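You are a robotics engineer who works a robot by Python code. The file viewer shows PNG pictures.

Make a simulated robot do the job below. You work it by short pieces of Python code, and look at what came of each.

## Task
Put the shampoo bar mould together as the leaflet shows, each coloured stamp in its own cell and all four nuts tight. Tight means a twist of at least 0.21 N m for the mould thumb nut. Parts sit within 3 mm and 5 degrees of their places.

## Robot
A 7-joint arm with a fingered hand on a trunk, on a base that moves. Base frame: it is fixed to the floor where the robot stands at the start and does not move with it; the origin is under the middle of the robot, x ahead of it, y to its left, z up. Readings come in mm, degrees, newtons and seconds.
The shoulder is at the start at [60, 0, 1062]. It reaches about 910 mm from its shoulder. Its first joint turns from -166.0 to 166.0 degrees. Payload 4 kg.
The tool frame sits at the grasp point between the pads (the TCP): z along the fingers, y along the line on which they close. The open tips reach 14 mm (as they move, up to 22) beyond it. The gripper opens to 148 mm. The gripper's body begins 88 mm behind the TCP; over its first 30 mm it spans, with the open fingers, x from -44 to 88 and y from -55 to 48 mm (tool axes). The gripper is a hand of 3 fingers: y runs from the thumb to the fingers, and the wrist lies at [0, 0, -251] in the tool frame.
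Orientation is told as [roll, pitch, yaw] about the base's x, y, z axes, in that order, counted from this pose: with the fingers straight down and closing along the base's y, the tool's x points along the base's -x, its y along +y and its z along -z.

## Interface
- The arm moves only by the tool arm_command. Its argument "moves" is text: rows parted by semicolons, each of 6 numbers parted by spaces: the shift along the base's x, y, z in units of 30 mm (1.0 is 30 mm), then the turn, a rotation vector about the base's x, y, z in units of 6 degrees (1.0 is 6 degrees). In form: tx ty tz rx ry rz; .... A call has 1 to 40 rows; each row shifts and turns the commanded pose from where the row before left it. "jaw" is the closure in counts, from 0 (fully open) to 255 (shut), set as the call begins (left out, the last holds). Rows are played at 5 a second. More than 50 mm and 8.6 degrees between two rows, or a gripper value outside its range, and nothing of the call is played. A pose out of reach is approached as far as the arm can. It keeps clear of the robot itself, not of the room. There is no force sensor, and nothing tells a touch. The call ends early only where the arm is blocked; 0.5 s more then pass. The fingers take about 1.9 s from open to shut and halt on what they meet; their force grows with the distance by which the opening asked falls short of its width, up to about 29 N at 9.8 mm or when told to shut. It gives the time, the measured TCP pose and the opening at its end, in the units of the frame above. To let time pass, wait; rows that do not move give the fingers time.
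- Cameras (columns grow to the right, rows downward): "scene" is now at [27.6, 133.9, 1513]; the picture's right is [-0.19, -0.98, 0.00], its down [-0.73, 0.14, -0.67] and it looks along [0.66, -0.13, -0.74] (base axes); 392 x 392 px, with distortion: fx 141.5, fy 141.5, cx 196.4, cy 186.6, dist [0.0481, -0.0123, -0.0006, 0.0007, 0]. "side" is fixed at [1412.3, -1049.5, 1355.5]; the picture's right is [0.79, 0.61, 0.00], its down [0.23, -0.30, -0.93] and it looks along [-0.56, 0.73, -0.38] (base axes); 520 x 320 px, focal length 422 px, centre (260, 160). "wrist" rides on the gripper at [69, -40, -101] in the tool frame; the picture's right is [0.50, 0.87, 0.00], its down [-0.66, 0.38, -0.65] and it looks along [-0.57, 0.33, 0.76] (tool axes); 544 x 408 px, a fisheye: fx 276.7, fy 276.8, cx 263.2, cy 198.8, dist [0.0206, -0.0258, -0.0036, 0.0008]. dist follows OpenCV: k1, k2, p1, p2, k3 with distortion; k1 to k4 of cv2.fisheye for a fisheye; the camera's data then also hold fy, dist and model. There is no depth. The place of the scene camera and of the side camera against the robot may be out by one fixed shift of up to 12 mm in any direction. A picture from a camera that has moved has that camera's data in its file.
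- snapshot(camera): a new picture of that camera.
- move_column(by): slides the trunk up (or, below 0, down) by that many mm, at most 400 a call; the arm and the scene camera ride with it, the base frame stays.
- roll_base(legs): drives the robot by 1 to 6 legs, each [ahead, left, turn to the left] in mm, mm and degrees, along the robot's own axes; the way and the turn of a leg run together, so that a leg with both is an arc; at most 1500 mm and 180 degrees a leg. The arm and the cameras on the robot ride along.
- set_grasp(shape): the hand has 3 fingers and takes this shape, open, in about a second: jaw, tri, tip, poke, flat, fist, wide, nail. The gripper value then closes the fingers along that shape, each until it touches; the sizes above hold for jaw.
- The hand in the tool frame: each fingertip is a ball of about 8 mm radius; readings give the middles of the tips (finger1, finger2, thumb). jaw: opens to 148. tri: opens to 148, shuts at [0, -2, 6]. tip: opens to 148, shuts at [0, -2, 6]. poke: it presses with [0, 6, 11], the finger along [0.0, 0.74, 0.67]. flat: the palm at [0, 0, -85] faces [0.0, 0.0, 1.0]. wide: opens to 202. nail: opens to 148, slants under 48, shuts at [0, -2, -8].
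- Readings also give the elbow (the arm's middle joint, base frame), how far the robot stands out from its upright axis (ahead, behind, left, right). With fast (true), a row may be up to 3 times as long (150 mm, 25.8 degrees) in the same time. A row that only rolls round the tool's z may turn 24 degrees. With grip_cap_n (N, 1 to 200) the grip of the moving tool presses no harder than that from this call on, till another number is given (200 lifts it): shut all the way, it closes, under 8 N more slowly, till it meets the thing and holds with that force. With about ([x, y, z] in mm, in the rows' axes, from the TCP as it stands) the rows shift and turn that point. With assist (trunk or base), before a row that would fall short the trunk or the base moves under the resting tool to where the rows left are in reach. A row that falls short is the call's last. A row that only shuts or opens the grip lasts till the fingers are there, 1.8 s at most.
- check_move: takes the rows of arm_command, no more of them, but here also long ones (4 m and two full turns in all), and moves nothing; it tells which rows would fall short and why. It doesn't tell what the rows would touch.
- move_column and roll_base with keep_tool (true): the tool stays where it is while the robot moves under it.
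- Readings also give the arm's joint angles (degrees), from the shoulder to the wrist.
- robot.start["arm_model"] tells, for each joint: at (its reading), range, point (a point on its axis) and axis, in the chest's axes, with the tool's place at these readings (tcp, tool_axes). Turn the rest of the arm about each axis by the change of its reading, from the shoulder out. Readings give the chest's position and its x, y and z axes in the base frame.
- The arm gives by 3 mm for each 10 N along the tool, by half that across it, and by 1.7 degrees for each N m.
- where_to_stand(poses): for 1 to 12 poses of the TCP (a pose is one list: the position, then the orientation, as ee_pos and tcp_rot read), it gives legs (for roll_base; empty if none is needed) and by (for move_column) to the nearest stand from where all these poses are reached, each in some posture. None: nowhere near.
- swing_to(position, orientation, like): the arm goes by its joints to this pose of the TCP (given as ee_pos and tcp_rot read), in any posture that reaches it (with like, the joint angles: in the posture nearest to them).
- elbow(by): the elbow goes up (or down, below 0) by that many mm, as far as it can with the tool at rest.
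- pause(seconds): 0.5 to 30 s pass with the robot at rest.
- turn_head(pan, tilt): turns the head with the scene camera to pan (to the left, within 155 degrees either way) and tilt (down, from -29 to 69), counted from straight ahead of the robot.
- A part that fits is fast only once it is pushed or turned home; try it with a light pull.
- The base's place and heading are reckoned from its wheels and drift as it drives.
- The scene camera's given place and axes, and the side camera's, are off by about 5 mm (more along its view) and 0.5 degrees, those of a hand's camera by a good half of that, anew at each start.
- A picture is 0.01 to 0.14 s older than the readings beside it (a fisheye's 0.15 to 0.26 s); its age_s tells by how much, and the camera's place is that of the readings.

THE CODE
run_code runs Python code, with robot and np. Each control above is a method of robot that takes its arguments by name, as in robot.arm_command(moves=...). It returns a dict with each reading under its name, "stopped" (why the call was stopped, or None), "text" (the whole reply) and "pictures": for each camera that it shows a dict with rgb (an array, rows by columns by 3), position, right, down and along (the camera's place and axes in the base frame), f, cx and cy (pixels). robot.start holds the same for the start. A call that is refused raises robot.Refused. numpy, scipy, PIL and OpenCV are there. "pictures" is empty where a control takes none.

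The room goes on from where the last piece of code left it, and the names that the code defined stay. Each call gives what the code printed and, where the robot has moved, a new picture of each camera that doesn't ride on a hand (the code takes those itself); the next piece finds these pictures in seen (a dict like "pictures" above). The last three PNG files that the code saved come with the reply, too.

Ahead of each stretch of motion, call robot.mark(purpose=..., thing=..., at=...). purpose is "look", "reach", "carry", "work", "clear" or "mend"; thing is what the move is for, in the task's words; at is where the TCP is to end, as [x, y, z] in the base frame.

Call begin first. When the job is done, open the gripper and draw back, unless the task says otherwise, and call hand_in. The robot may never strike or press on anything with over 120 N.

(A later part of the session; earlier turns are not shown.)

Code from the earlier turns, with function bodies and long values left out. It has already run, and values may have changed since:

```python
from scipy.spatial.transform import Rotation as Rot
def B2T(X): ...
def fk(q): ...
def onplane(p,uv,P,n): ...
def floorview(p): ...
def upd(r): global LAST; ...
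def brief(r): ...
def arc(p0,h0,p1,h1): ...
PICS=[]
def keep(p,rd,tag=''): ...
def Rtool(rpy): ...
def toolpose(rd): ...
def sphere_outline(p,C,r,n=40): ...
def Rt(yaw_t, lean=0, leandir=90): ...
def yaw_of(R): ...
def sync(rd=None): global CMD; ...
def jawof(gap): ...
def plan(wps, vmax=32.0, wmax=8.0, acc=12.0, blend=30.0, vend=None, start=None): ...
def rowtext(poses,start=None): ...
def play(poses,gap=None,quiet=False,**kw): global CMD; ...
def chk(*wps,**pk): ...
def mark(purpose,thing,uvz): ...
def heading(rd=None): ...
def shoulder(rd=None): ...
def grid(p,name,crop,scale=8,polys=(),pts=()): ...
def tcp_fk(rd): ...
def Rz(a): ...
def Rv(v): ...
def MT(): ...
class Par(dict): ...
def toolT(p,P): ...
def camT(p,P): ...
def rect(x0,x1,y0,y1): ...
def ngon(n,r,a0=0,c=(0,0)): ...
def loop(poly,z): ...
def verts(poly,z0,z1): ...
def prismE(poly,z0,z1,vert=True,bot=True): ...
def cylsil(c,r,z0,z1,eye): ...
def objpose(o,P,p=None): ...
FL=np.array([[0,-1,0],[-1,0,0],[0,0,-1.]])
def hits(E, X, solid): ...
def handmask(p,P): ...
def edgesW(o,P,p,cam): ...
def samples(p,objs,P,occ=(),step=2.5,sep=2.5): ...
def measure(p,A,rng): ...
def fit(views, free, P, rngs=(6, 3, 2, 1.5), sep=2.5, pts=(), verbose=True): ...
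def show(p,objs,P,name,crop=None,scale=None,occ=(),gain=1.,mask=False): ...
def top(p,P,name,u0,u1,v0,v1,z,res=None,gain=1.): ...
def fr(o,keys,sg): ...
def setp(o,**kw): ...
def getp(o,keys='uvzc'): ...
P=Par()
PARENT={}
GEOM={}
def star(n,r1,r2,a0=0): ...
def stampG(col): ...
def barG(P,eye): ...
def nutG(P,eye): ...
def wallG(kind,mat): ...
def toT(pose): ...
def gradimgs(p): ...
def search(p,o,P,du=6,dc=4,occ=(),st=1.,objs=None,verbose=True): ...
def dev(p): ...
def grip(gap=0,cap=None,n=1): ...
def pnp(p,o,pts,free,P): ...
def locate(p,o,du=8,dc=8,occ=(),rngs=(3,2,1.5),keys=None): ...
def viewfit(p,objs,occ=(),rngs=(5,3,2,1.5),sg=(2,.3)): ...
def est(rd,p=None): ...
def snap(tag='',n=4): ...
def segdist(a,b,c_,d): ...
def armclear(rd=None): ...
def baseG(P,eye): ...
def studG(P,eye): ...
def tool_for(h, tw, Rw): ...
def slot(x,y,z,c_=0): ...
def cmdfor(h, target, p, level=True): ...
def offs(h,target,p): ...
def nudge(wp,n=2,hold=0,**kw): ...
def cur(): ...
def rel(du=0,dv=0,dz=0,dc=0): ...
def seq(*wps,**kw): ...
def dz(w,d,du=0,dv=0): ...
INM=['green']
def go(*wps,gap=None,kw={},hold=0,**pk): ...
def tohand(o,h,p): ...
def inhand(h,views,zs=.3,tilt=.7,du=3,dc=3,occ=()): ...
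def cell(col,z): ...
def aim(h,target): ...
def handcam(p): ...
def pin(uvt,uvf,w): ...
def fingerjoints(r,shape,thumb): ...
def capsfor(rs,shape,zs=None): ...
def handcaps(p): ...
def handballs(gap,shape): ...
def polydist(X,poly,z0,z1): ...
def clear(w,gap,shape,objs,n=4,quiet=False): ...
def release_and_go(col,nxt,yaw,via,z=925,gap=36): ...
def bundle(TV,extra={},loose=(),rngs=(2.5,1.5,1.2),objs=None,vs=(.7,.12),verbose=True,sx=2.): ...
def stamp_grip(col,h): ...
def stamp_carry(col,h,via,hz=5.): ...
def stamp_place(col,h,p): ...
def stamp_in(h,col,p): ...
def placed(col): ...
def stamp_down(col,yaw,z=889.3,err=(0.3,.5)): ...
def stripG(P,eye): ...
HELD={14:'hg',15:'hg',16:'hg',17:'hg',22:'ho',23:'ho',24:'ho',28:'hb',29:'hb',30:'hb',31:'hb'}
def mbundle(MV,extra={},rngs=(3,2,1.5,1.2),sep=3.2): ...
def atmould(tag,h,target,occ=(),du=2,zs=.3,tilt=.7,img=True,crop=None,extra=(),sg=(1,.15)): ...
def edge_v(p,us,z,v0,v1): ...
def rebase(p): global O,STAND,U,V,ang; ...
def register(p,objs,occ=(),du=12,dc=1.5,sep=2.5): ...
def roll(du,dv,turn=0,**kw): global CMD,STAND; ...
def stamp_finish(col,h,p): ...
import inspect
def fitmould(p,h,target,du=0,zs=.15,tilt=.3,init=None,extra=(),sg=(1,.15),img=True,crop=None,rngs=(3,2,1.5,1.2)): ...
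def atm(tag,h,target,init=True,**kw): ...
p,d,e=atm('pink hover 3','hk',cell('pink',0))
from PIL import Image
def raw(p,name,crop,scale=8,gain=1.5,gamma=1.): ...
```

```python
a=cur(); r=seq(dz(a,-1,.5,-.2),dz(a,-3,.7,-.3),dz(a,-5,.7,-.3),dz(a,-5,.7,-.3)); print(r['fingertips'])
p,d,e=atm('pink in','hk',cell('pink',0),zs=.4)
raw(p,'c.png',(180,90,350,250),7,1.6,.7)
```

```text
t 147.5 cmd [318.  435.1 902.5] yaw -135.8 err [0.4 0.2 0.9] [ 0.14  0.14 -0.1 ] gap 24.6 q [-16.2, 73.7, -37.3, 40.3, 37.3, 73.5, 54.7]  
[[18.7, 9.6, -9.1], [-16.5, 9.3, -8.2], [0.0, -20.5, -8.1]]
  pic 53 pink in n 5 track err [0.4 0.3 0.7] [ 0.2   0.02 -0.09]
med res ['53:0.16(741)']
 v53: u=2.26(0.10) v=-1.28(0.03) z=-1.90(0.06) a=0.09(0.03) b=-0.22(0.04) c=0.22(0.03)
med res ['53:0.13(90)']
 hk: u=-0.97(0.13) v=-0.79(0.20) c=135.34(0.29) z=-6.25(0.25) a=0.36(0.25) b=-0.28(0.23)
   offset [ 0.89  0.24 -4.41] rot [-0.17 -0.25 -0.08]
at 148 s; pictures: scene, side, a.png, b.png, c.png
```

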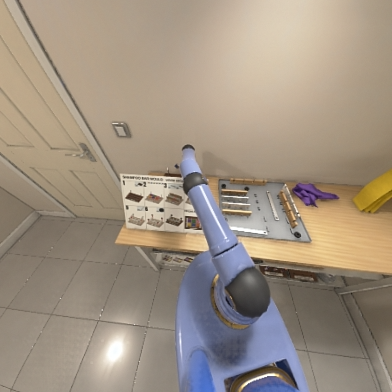

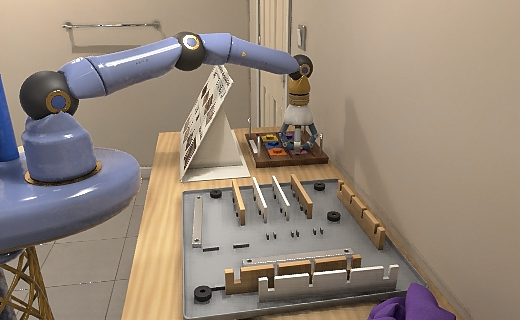

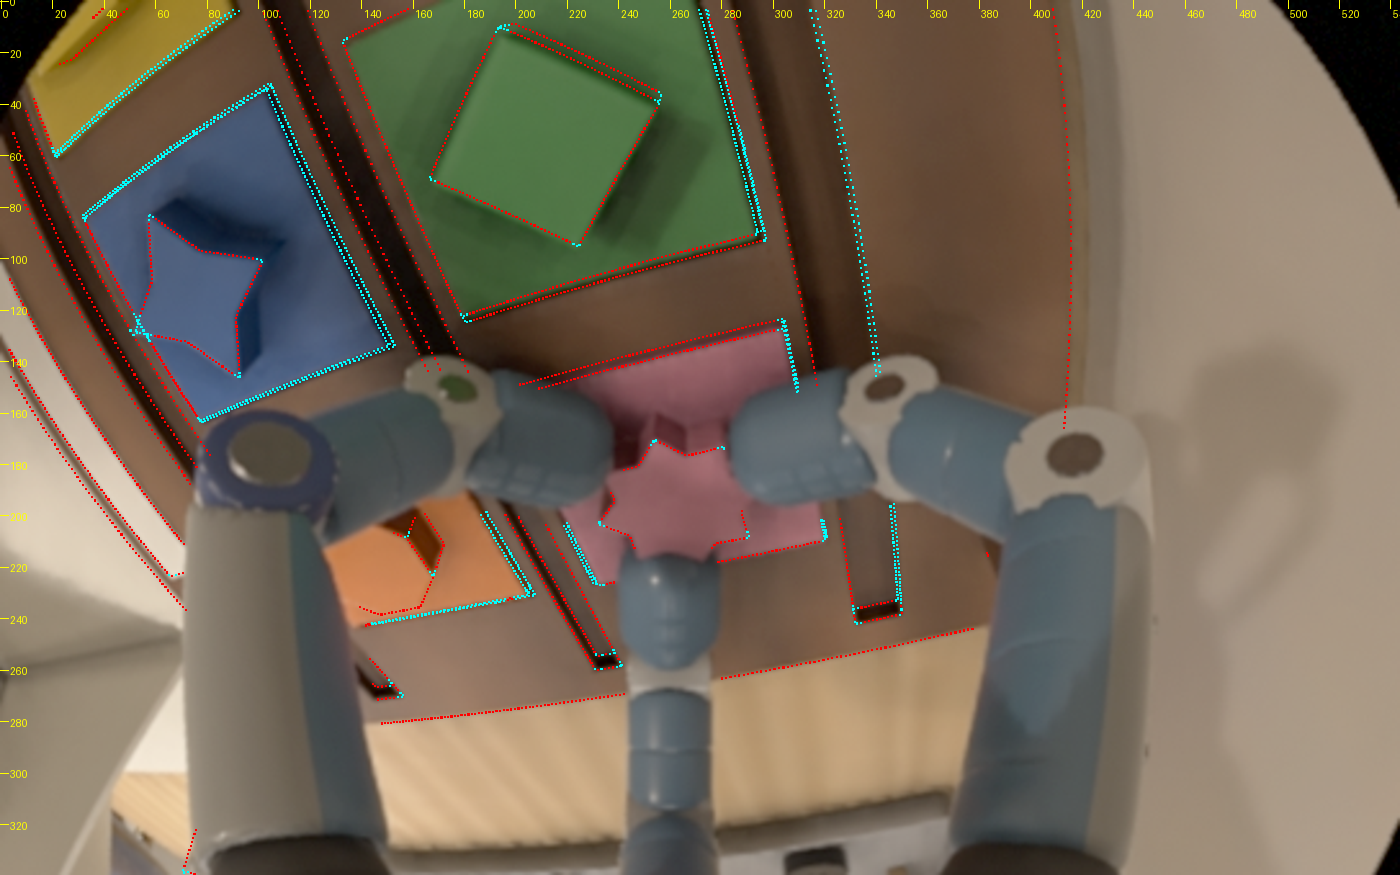

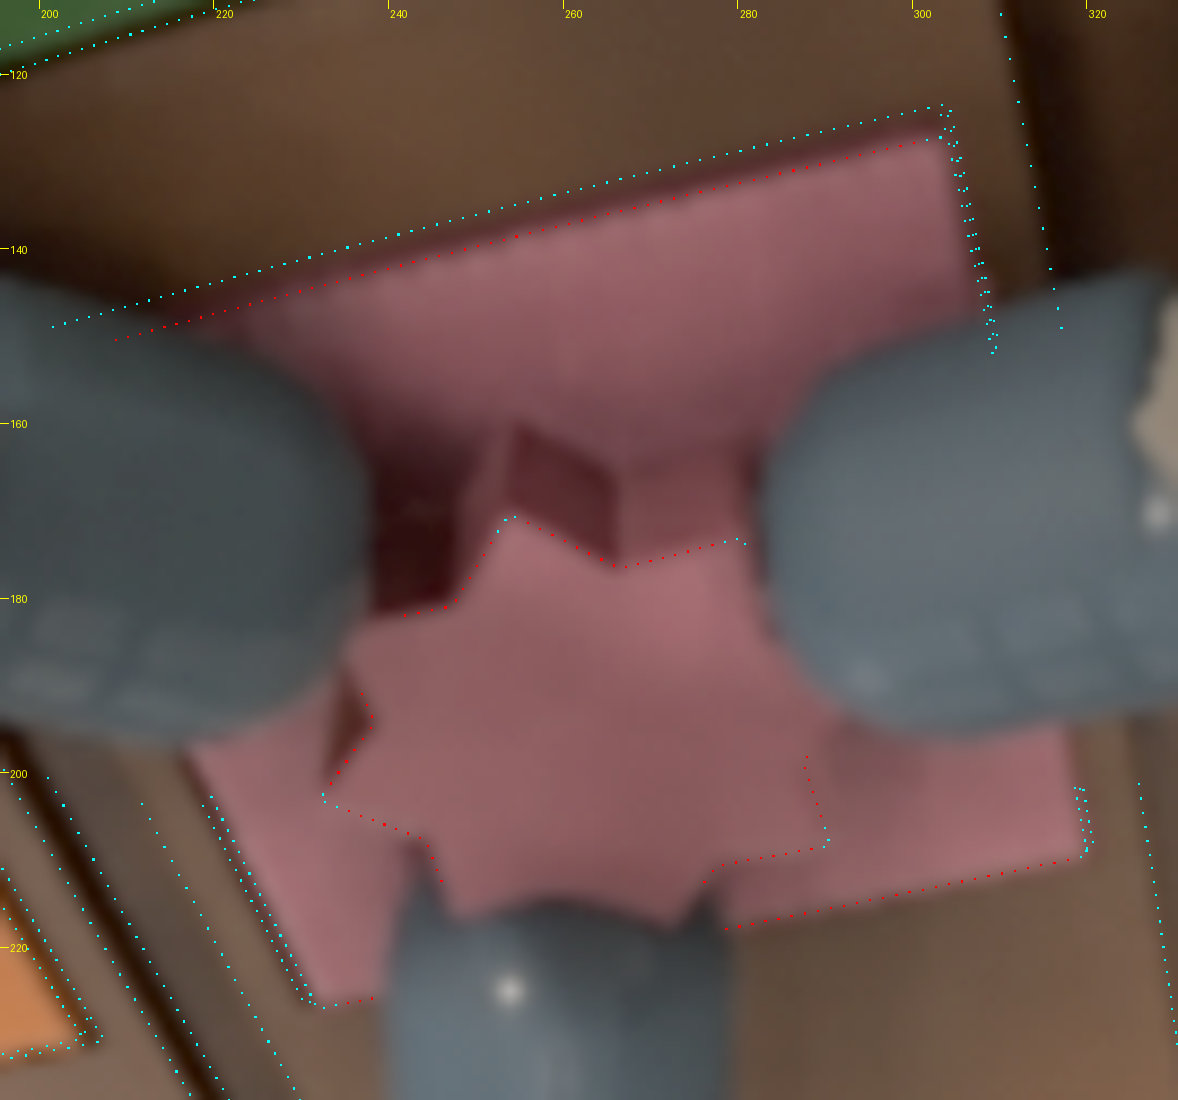

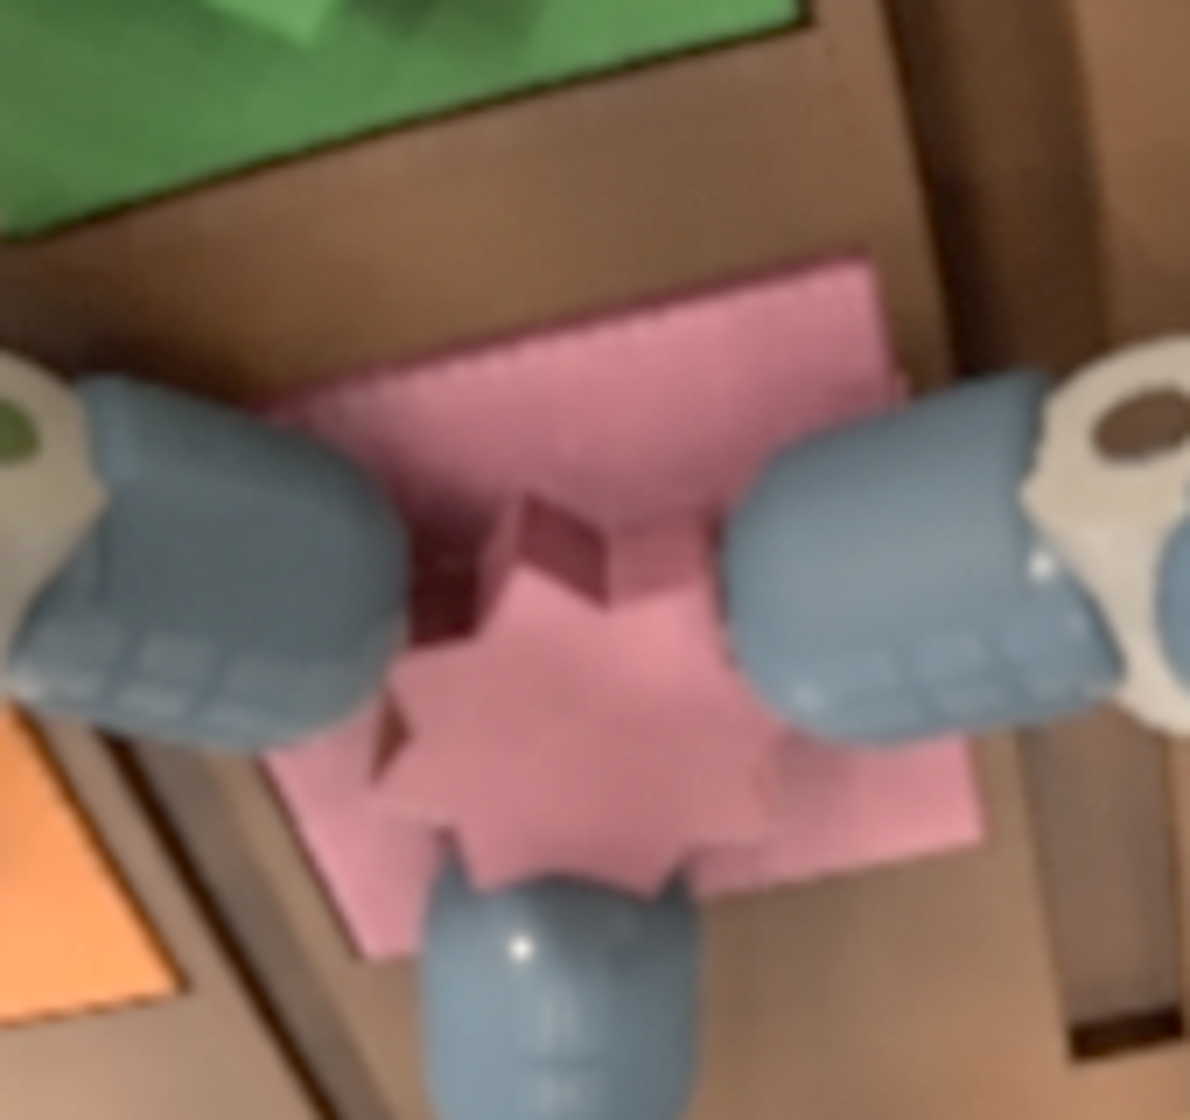

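```python
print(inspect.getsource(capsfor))
for s in ('jaw','nail'):
    for c in capsfor([17.3]*3,s)[6:9]: print(s,np.round(c[0],1),np.round(c[1],1),c[2])
for o in ('lA','lB','lW','c1','c2','barA','nut1'):
    print(o,{k:round(v,2) for k,v in P.items() if k.startswith(o+'.')})
print({k:round(v,2) for k,v in P.items() if k.split('.')[0] in ('lw','cw','bar','nut','L','C','wl')})
print(sorted(set(k.split('.')[0] for k in P if not k[0]=='v' and not (k[0]=='s' and k[1].isdigit()))))
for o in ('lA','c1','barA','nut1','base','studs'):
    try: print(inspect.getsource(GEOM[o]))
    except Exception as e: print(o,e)
```

```text
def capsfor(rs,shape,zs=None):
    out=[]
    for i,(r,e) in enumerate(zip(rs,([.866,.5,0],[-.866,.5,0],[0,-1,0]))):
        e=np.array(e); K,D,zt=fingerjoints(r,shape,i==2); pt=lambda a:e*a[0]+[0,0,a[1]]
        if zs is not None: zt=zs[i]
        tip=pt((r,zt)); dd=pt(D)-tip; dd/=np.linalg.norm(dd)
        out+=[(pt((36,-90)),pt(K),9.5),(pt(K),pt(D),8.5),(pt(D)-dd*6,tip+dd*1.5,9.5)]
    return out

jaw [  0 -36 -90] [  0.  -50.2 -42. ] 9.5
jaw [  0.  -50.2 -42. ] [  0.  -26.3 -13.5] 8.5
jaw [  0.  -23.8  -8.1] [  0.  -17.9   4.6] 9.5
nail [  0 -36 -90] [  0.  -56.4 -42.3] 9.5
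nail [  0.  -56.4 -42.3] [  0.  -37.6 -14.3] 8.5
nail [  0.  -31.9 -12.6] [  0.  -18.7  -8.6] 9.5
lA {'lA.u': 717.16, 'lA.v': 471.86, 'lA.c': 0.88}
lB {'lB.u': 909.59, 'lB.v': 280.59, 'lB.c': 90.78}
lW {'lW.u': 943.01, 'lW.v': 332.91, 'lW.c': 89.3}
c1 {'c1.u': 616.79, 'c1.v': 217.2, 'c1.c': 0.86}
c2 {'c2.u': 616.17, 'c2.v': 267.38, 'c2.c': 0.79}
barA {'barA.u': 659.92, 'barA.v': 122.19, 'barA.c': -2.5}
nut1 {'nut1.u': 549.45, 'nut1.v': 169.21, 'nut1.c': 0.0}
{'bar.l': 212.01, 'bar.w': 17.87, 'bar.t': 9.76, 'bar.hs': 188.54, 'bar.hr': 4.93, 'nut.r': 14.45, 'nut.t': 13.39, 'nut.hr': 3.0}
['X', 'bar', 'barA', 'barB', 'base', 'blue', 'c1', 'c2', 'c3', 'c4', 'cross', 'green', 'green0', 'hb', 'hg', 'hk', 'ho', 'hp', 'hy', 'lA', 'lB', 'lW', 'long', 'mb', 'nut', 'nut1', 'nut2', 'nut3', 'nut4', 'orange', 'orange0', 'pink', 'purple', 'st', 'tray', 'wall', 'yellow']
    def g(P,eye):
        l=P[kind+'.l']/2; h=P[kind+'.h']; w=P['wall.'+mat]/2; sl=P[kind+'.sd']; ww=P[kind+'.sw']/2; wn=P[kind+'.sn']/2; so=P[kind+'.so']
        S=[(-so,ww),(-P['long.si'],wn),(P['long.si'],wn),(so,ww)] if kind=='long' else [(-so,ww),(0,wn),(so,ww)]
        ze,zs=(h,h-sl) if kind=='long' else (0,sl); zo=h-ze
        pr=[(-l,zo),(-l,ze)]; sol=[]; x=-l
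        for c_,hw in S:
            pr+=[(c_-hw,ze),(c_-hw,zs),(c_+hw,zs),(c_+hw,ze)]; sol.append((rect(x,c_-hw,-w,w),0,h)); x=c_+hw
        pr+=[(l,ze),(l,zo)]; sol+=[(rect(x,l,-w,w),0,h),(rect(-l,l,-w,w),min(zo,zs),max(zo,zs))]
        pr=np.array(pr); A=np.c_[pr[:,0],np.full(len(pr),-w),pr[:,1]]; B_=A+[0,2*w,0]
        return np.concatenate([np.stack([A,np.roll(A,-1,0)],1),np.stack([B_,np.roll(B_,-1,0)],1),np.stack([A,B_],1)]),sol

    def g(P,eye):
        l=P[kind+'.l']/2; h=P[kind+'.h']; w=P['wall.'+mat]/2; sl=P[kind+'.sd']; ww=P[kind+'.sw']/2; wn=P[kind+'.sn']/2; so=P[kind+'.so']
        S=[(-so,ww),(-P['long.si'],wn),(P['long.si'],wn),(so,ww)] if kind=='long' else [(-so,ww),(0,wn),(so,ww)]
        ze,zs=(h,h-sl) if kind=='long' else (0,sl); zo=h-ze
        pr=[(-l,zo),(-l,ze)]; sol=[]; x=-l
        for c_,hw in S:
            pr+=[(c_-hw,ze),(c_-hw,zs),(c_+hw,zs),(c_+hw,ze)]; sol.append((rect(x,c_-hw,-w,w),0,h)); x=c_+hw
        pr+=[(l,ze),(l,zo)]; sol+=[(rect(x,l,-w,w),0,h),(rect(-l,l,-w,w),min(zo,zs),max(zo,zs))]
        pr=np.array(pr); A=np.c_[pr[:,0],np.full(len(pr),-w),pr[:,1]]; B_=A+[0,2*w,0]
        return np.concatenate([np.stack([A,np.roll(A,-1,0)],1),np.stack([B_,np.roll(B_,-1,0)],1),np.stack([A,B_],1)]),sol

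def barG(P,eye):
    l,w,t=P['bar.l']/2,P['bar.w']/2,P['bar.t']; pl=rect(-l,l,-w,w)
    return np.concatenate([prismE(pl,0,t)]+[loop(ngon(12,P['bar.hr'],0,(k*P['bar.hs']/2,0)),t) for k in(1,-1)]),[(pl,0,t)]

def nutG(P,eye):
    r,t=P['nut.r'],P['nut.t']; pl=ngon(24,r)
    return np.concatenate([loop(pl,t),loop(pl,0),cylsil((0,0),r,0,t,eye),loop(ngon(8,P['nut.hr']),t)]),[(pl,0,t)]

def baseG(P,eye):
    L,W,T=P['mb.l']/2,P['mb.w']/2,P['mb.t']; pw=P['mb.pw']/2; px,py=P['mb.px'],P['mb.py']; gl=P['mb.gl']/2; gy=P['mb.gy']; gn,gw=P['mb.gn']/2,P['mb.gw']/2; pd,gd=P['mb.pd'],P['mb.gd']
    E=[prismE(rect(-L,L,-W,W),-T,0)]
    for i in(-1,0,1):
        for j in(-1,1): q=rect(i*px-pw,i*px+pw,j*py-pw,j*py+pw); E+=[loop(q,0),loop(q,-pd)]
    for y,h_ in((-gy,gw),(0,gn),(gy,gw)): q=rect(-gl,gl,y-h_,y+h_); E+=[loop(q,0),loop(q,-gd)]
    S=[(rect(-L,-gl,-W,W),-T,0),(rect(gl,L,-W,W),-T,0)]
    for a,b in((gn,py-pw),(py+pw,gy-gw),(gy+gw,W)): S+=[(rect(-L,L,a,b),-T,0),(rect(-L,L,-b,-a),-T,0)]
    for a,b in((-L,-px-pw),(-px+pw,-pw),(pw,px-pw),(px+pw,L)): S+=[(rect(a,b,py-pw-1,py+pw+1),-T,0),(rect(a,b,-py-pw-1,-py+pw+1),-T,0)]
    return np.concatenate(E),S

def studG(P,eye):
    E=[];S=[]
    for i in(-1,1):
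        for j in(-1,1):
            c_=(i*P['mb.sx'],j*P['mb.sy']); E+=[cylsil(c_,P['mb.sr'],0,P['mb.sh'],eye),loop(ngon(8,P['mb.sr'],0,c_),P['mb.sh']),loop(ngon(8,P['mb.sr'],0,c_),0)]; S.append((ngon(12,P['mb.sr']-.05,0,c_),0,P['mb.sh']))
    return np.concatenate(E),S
at 148 s; pictures: none, as the robot has not moved
```

```python
placed('pink'); a=cur()
mark('clear','pink stamp',dz(a,85)[:3]); grip(35,n=1)
go(dz(a,12),vmax=12,acc=8,vend=12)
p=snap('pink released',n=2); raw(p,'c.png',(120,60,400,300),4,1.6,.8)
mark('reach','long wall (wood, front)',(717.2,476,919))
go((325,432,995,-133),(430,425,1003,-122),(690,445,995,-92),(717,458,975,-89.1),blend=45,acc=10,vend=6)
r=upd(robot.set_grasp(shape='jaw')); print(r['fingertips'],r['finger_gap'],r['stopped'])
p=snap('lA hover'); armclear()
show(p,['lA','nut3','c4','nut2'],P,'a.png',crop=(0,0,544,408),gain=1.3)
```

```text
t 148.9 cmd [318.  435.1 902.5] yaw -135.8 err [0.4 0.2 0.8] [ 0.22  0.21 -0.1 ] gap 34.0 q [-16.2, 73.7, -37.3, 40.4, 37.3, 73.5, 54.7]  
   tips [[21.6, 12.9, -8.7], [-20.1, 11.0, -8.5], [0.3, -25.6, -9.4]]
t 149.7 cmd [318.  435.1 914.5] yaw -135.8 err [ 1.3  0.5 -1.5] [ 0.22  0.21 -0.1 ] gap 34.6 q [-16.3, 72.4, -37.4, 41.0, 37.0, 74.2, 54.6]  
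  pic 54 pink released n 3 track err [ 1.8  0.2 -0.9] [ 0.22  0.13 -0.12]
t 154.0 cmd [717. 458. 975.] yaw -89.1 err [ 2.5 -1.  -1.7] [-0.    0.3   0.04] gap 34.6 q [23.2, 68.3, -30.8, 35.2, 29.1, 81.0, -24.8]  
[[67.4, 40.5, 7.2], [-68.9, 40.3, 7.2], [-0.4, -81.1, 6.8]] 146.4 None
  pic 55 lA hover n 5 track err [ 1.9 -0.3 -1.7] [0.   0.32 0.1 ]
   elbow [ 605.  154. 1243.] axis distance to leaflet top: upper 203 fore 202 hand 359
at 155 s; pictures: scene, side, c.png, a.png
```

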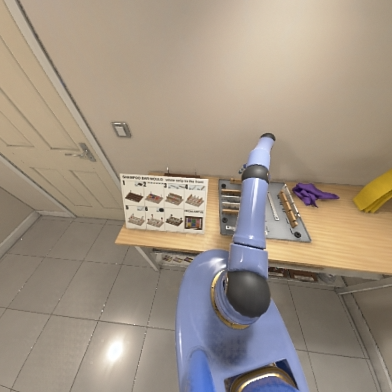

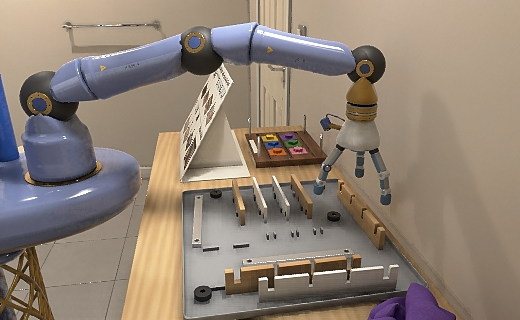

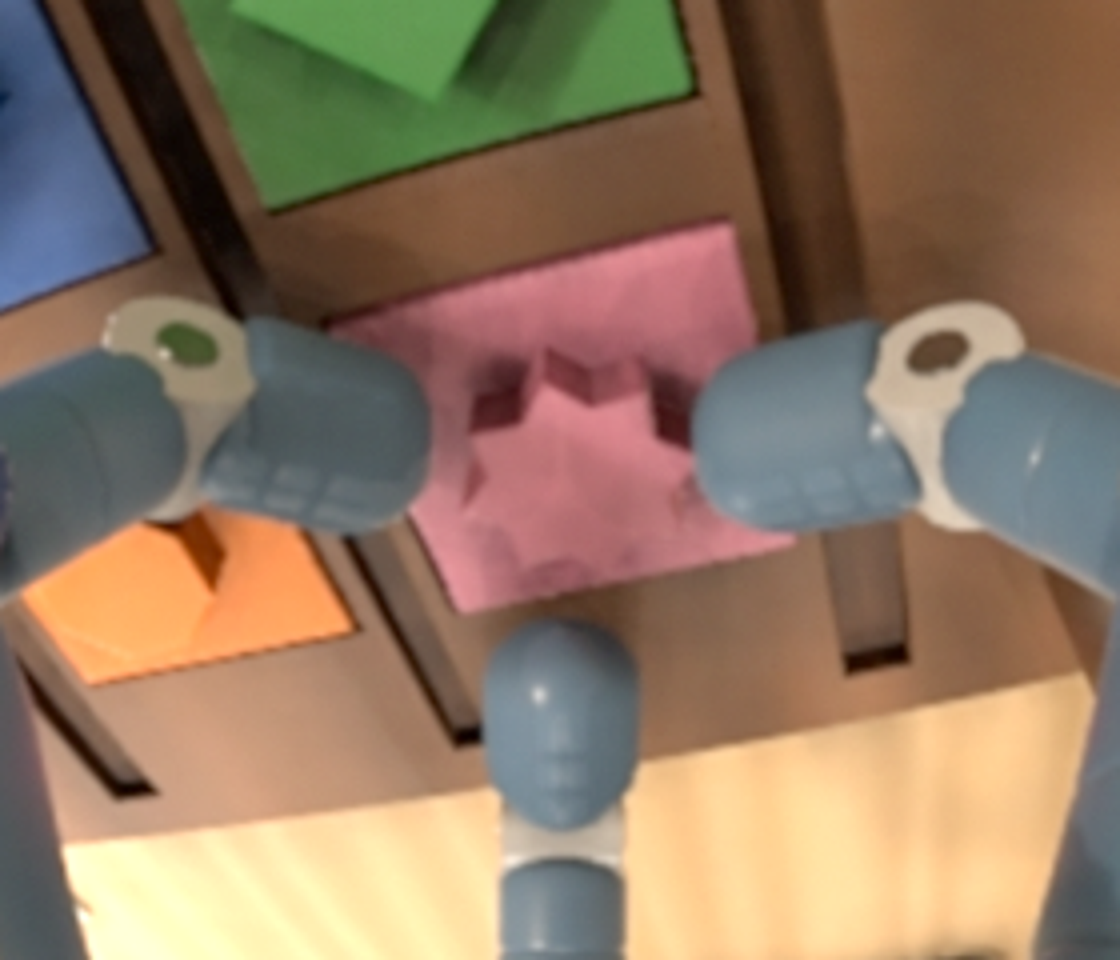

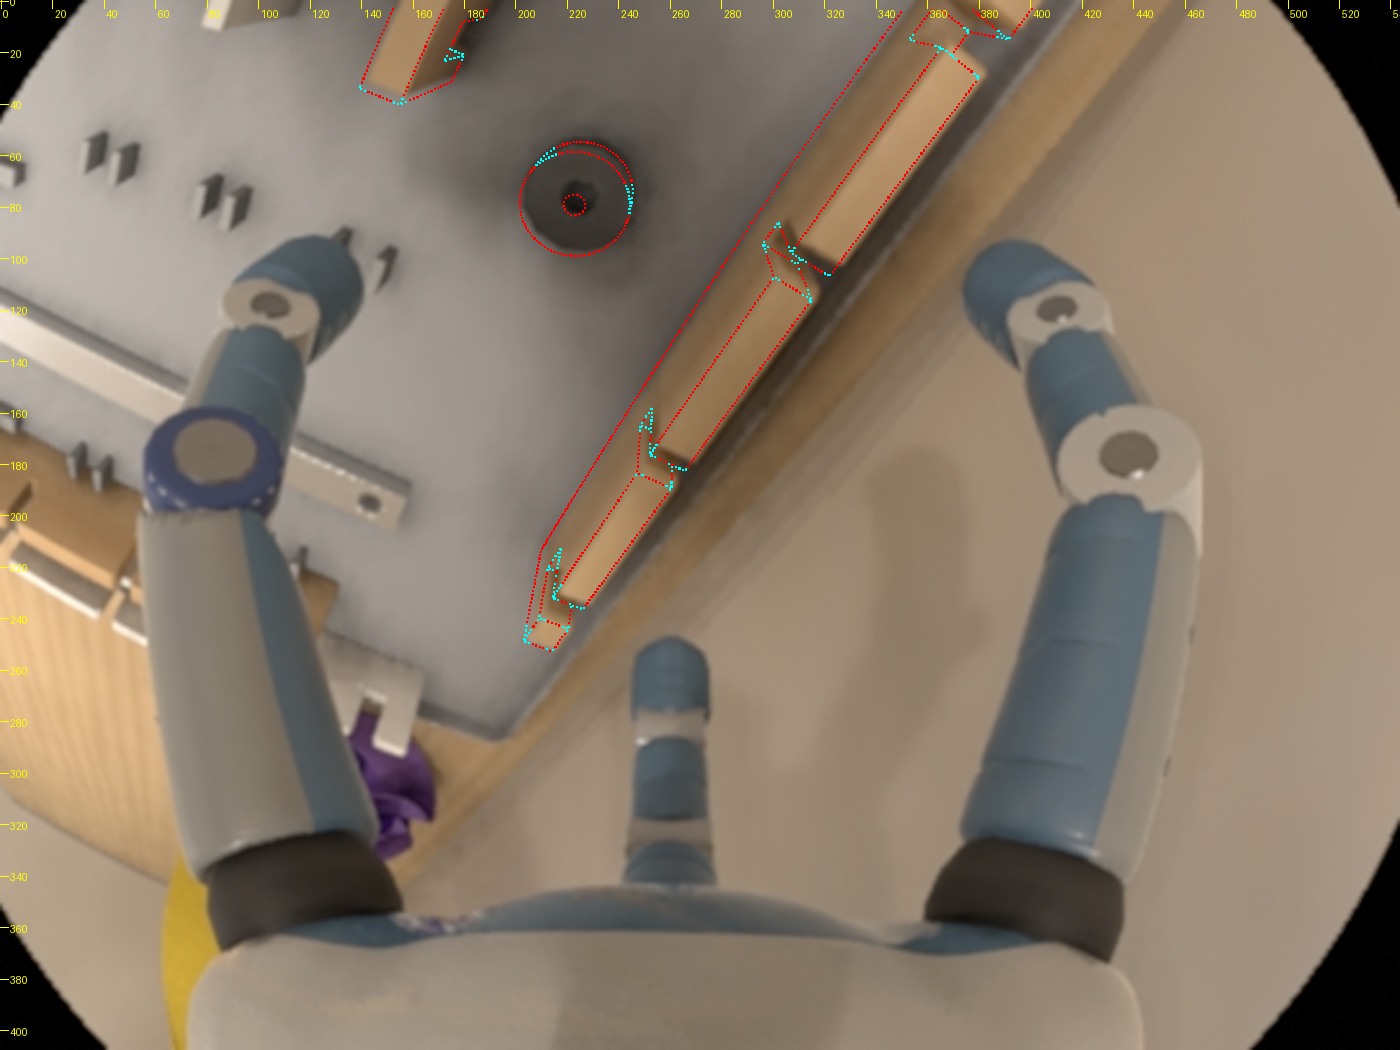

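```python
viewfit(p,['lA','nut3','c4','barB'],rngs=(4,3,2,1.5)); locate(p,'lA',du=0)
show(p,['lA','nut3','c4','barB'],P,'a.png',crop=(130,0,430,300),gain=1.3)
def wallgrasp(o,yaw,x=0.,depth=13.,lean=0,leandir=90,t=10.,h=None):
    # TCP for a jaw grasp on wall o at x along it; tips depth below its top
    to,Ro=objpose(o,P); h=h or (P['long.h'] if o[0]=='l' else P['cross.h']); c=to+Ro@np.array([x,0,h-depth]); r=(t+17)/1.5
    R=Rt(yaw,lean,leandir); RT=MT()@R; q=c-RT@np.array([0,-r/4,6.5]); return (*q,R)
g=wallgrasp('lA',P['lA.c']-90,lean=1.5); print(np.round(g[:3],1))
print(chk(dz(g,30),g)); clear(g,52,'jaw',['lA','nut3']); print(getp('v%d'%p['id'],'uvzabc'))
```

```text
med res ['55:0.26(631)']
 v55: u=2.32(0.11) v=-0.79(0.09) z=-0.15(0.13) a=-0.15(0.06) b=-0.12(0.06) c=-0.09(0.03)
med res ['55:0.26(374)']
 lA: u=716.75(0.11) v=471.84(0.03) c=0.84(0.03)
[716.7 476.2 920.6]
every row is in reach
fingertips at the last pose, as now bent (base frame): [[1061.0, -183.0, 914.0], [1163.0, -274.0, 914.0], [1031.0, -318.0, 911.0]]
   clear [(7.3, 'lA', 'f1.2'), (12.0, 'nut3', 'f2.2'), (13.3, 'rim', 'f1.2'), (19.5, 'WALL', 'body-95')]
[ 2.32 -0.79 -0.15 -0.15 -0.12 -0.09]
at 155 s; pictures: scene, side, a.png
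```

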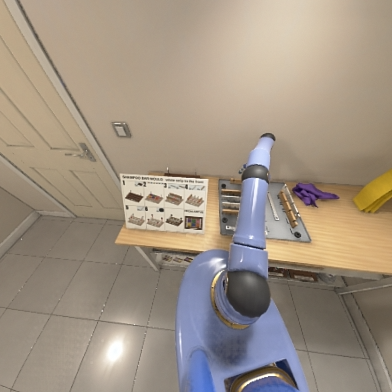

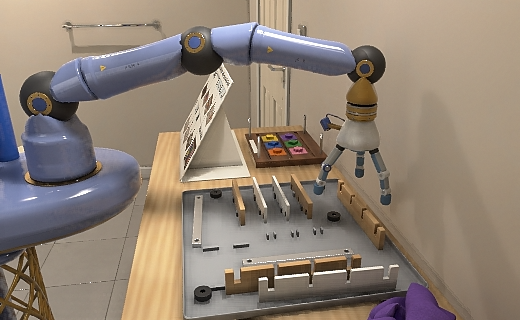

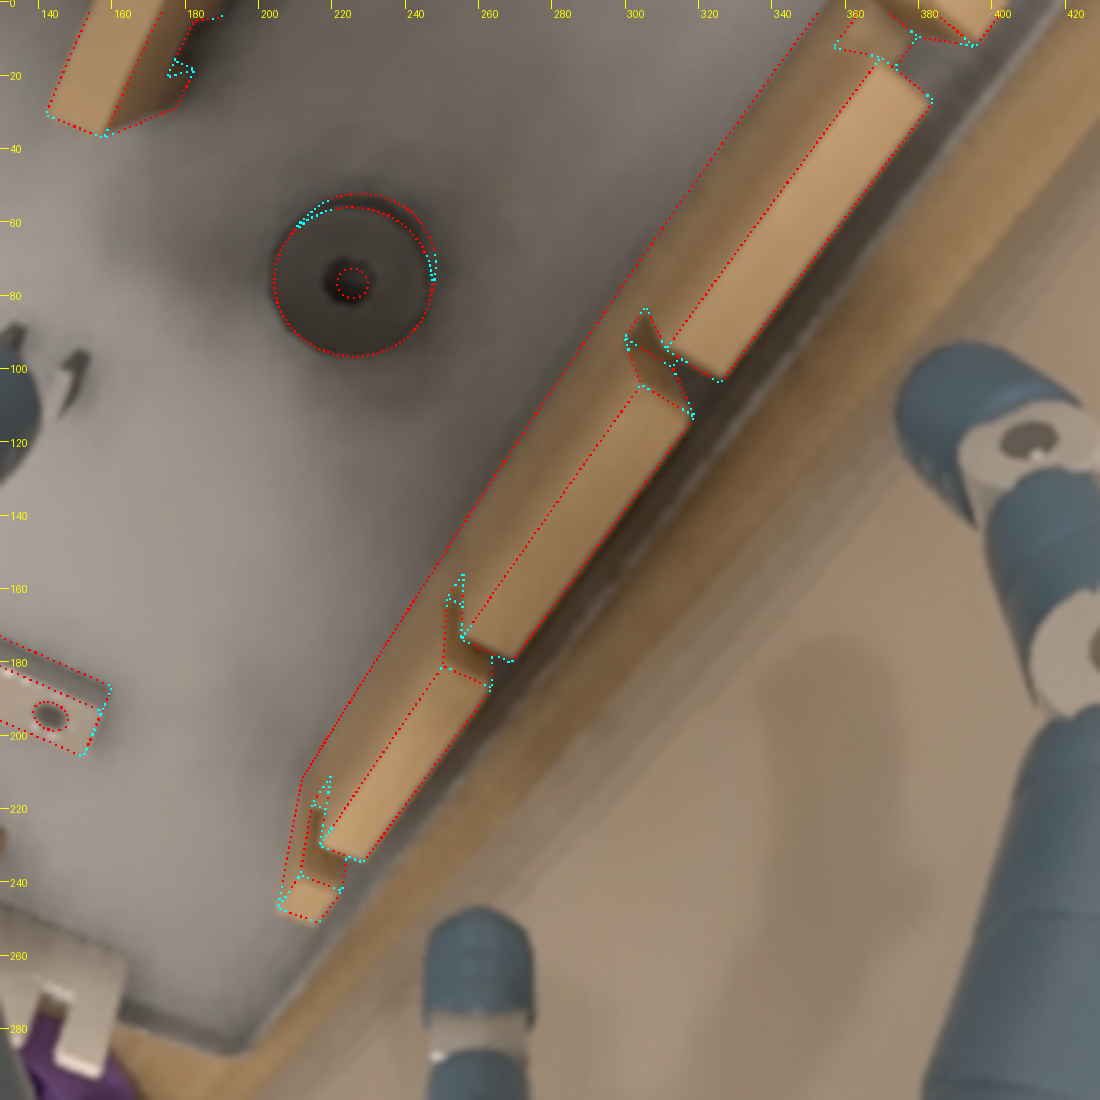

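```python
def bias(p): return toolT(p,P)[0]-p['cmdT'][0]
def initview(p,q):
    for x in 'uvzabc': P['v%d.'%p['id']+x]=P['v%d.'%q['id']+x]
def snapi(tag,n=4):
    q=PICS[-1]; p=snap(tag,n); initview(p,q); return p
def vfit(p,objs,occ=(),rngs=(4,3,2,1.5),sg=(1.5,.2),sep=2.5):
    n='v%d'%p['id']; pr={n+'.'+x:P[n+'.'+x] for x in 'uvzabc'}
    fit([(p,objs,occ)],{**fr(n,'uvz',sg[0]),**fr(n,'abc',sg[1])},P,rngs=rngs,sep=sep,prior0=pr)
def intool(o,p):
    t,R=toolT(p,P); to,Ro=objpose(o,P,p); return R.T@(to-t),R.T@Ro
g1=dz(g,0,-3.8,.4)
go(dz(g1,28),g1,gap=52,vmax=14,acc=6,vend=4,blend=15,hold=1)
p=snapi('lA down'); vfit(p,['lA','nut3','c4','barB']); x,R_=intool('lA',p); print('wall in tool',(x+R_@[0,0,32]).round(1),'yaw',np.degrees(np.arctan2(R_[1,0],R_[0,0])).round(2),bias(p).round(1))
show(p,['lA','nut3','c4','barB'],P,'a.png',crop=(100,0,480,330),gain=1.3)
```

```text
t 157.0 cmd [712.9 476.6 920.6] yaw -89.2 err [-0.4  1.6 -0.5] [0.2  0.13 0.2 ] gap 54.2 q [24.6, 76.4, -29.4, 27.2, 29.7, 78.3, -22.1]  
  pic 56 lA down n 5 track err [ 0.3  2.3 -0.7] [0.14 0.12 0.14]
med res ['56:0.34(689)']
 v56: u=2.38(0.06) v=-1.25(0.04) z=0.10(0.10) a=-0.21(0.06) b=-0.11(0.05) c=-0.06(0.03)
wall in tool [-1.1 -5.9  5.6] yaw -179.92 [ 2.7  1.1 -0.6]
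at 157 s; pictures: scene, side, a.png
```

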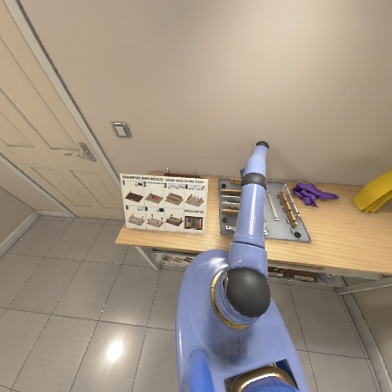

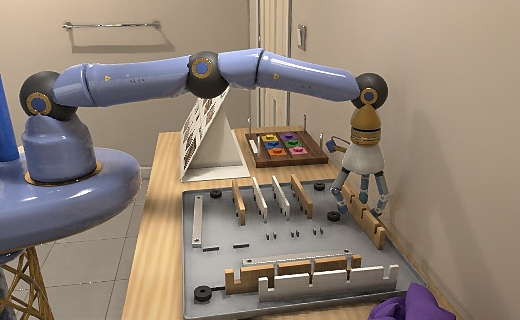

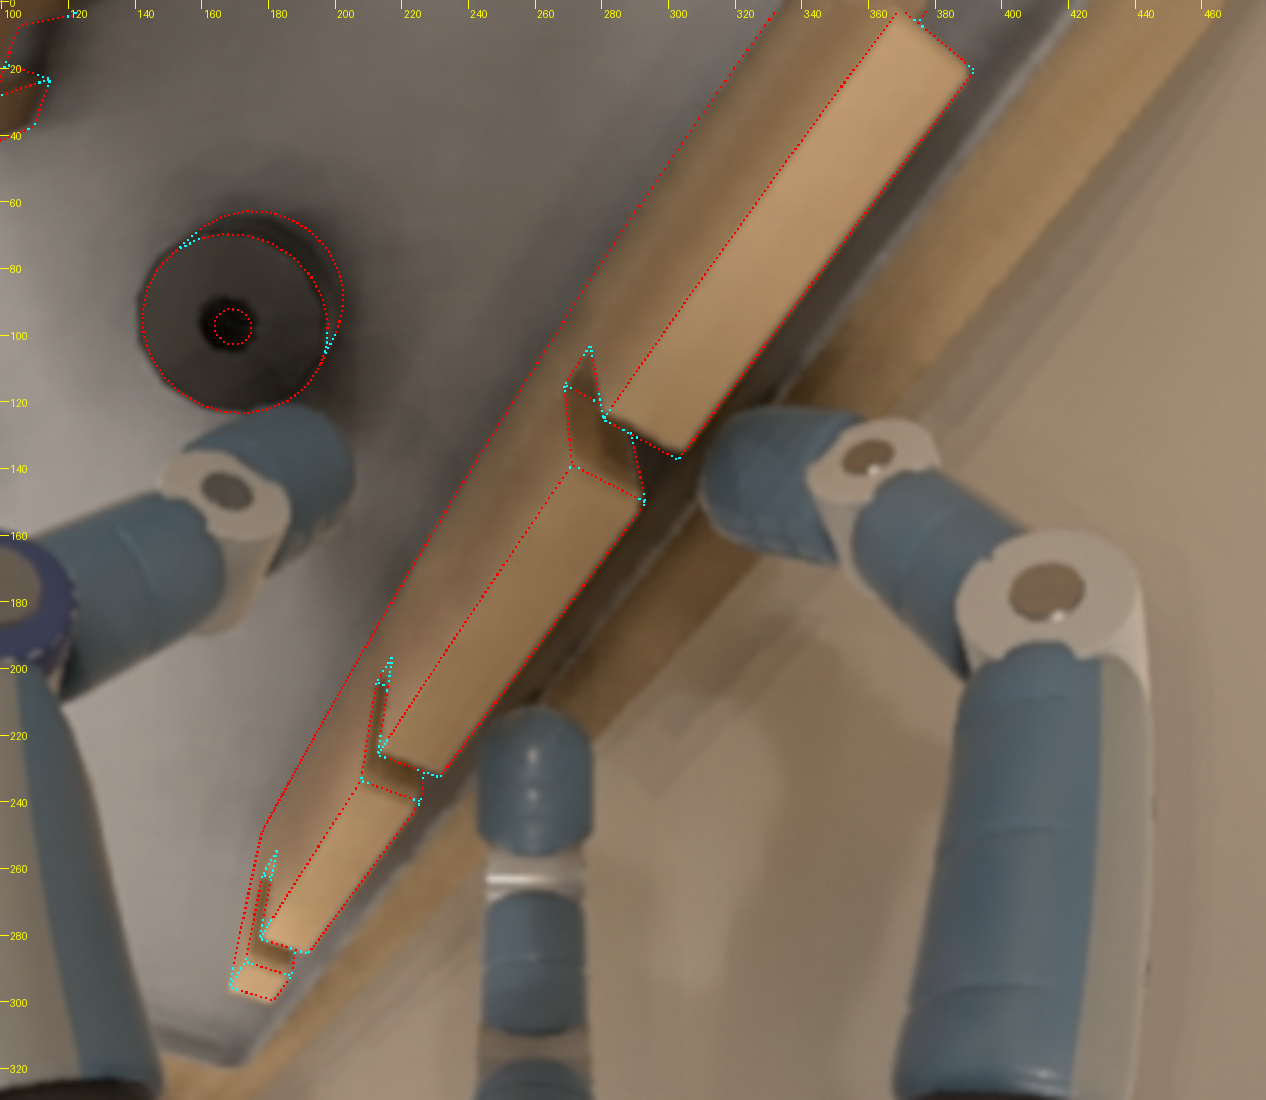

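```python
w=rel(dv=-1.3); r=seq(w,w,w,w,gap=0,grip_cap_n=12); print(r['fingertips'])
p=snapi('lA gripped'); vfit(p,['nut3','c4','barB'],occ=['lA'],sg=(.7,.1))
def tohand3(o,h,p):
    PARENT[h]='tool'; GEOM[h]=GEOM[o]; t,R=toolT(p,P); RH=R@FL; to,Ro=objpose(o,P,p); d=RH.T@(to-t); Rr=RH.T@Ro
    c=np.degrees(np.arctan2(Rr[1,0]-Rr[0,1],Rr[0,0]+Rr[1,1])); ab=np.degrees(Rot.from_matrix(Rr@Rz(-c)).as_rotvec())
    setp(h,u=d[0],v=d[1],z=d[2],a=ab[0],b=ab[1],c=c)
tohand3('lA','hA',p); print(getp('hA','uvzabc').round(2))
inhand('hA',[p],zs=.3,tilt=1.5,du=2,dc=1)
show(p,['hA','nut3','c4','barB'],P,'a.png',crop=(100,0,480,330),gain=1.3)
to,Ro=objpose('hA',P,p); print(to.round(1),np.degrees(Rot.from_matrix(Ro).as_rotvec()).round(2))
```

```text
t 158.3 cmd [712.9 475.3 920.6] yaw -89.2 err [ 1.3  1.  -0.3] [0.2  0.13 0.2 ] gap 16.7 q [24.2, 75.4, -29.4, 29.4, 29.7, 77.3, -22.7]  
[[14.0, 7.2, 6.4], [-13.5, 8.0, 6.2], [-0.3, -17.9, 6.4]]
  pic 57 lA gripped n 5 track err [ 1.3  1.3 -0.5] [0.13 0.12 0.13]
med res ['57:0.41(268)']
 v57: u=1.12(0.12) v=-0.06(0.10) z=0.05(0.20) a=-0.21(0.08) b=-0.08(0.06) c=0.06(0.08)
[  5.6    1.36 -37.77   0.02  -1.43  89.81]
search hA 0.52 [-0.5  1. ] 0.0
med res ['57:0.20(390)']
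 hA: u=4.56(0.06) v=1.12(0.09) c=89.70(0.04) z=-38.21(0.12) a=0.59(0.10) b=-1.50(0.09)
[716.5 472.9 881.8] [-0.07 -0.56  0.72]
at 158 s; pictures: scene, side, a.png
```

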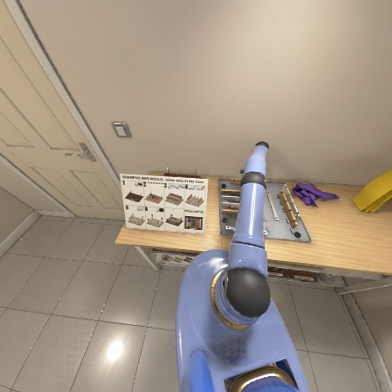

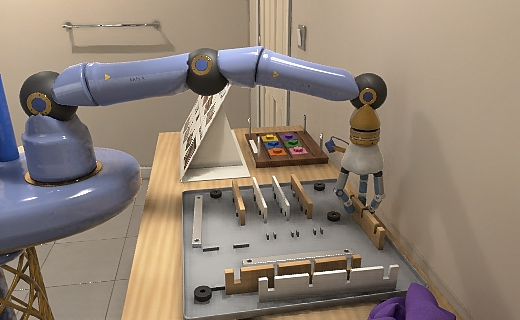

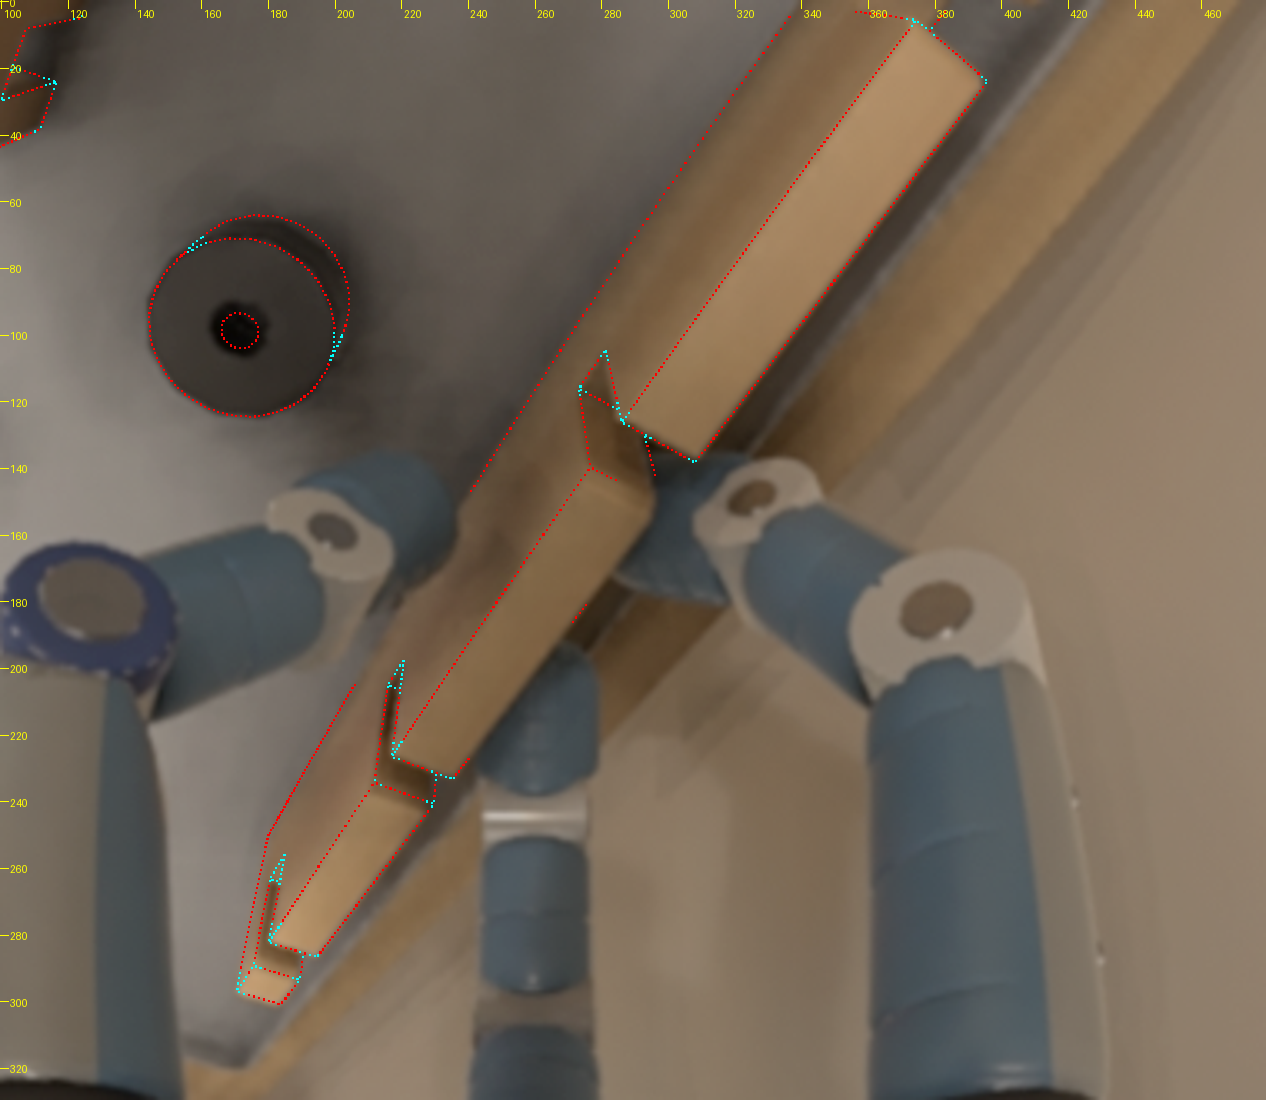

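```python
print({k:round(v,2) for k,v in P.items() if k.split('.')[0] in ('long','cross','wall','X','tray')})
Q=Par(P); tohand3('lA','hA',p)
for k in 'uvzabc': Q['hA.'+k]=P['hA.'+k]
Q['hA.u']=4.6
free={}
for i in (55,56): free.update({**fr('v%d'%i,'uvz',1.),**fr('v%d'%i,'abc',.15)})
free.update({**fr('hA','uvc',2),**fr('hA','z',.5),**fr('hA','b',1),**fr('hA','a',.1),**fr('lA','uvc',1),**fr('nut3','uv',1)})
free.update({k:.7 for k in ('long.l','long.so','long.si','long.h','long.sw','long.sn','long.sd','wall.wood','nut.r','nut.t')})
fit([(PICS[55],['lA','nut3','c4','barB'],()),(PICS[56],['lA','nut3','c4','barB'],()),(PICS[57],['hA'],())],free,Q,rngs=(2,1.5,1.2))
show(p,['hA'],Q,'a.png',crop=(150,0,410,310),gain=1.3)
```

```text
{'tray.z': 882.2, 'cross.l': 160.13, 'cross.h': 40.06, 'cross.sd': 18.09, 'cross.sw': 10.99, 'cross.sn': 6.8, 'cross.so': 66.26, 'wall.wood': 10.53, 'wall.white': 6.73, 'long.l': 235.56, 'long.h': 44.75, 'long.sd': 23.0, 'long.sw': 11.41, 'long.sn': 6.94, 'long.so': 98.11, 'long.si': 32.09, 'X.x': 2.29, 'X.y': 0.12, 'X.a': -0.11, 'X.b': 0.13, 'X.c': -0.08, 'X.z': -2.5, 'tray.a': 0.0}
med res ['55:0.17(625)', '56:0.15(678)', '57:0.12(375)']
 v55: u=2.51(0.15) v=-0.48(0.13) z=0.14(0.28) a=-0.19(0.06) b=-0.05(0.08) c=-0.21(0.06)
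 v56: u=2.68(0.14) v=-0.91(0.13) z=0.19(0.21) a=-0.25(0.07) b=-0.02(0.06) c=-0.15(0.07)
 hA: u=4.79(0.08) v=0.92(0.17) c=89.90(0.03) z=-37.54(0.22) b=-1.40(0.11) a=0.04(0.08)
 lA: u=717.09(0.17) v=472.22(0.18) c=0.71(0.07)
 nut3: u=707.25(0.18) v=420.14(0.14)
 long: l=235.77(0.59) so=98.26(0.21) si=31.99(0.10) h=44.89(0.17) sw=12.02(0.22) sn=6.77(0.13) sd=22.56(0.28)
 wall: wood=10.27(0.04)
 nut: r=14.61(0.07) t=12.83(0.38)
at 158 s; pictures: a.png
```

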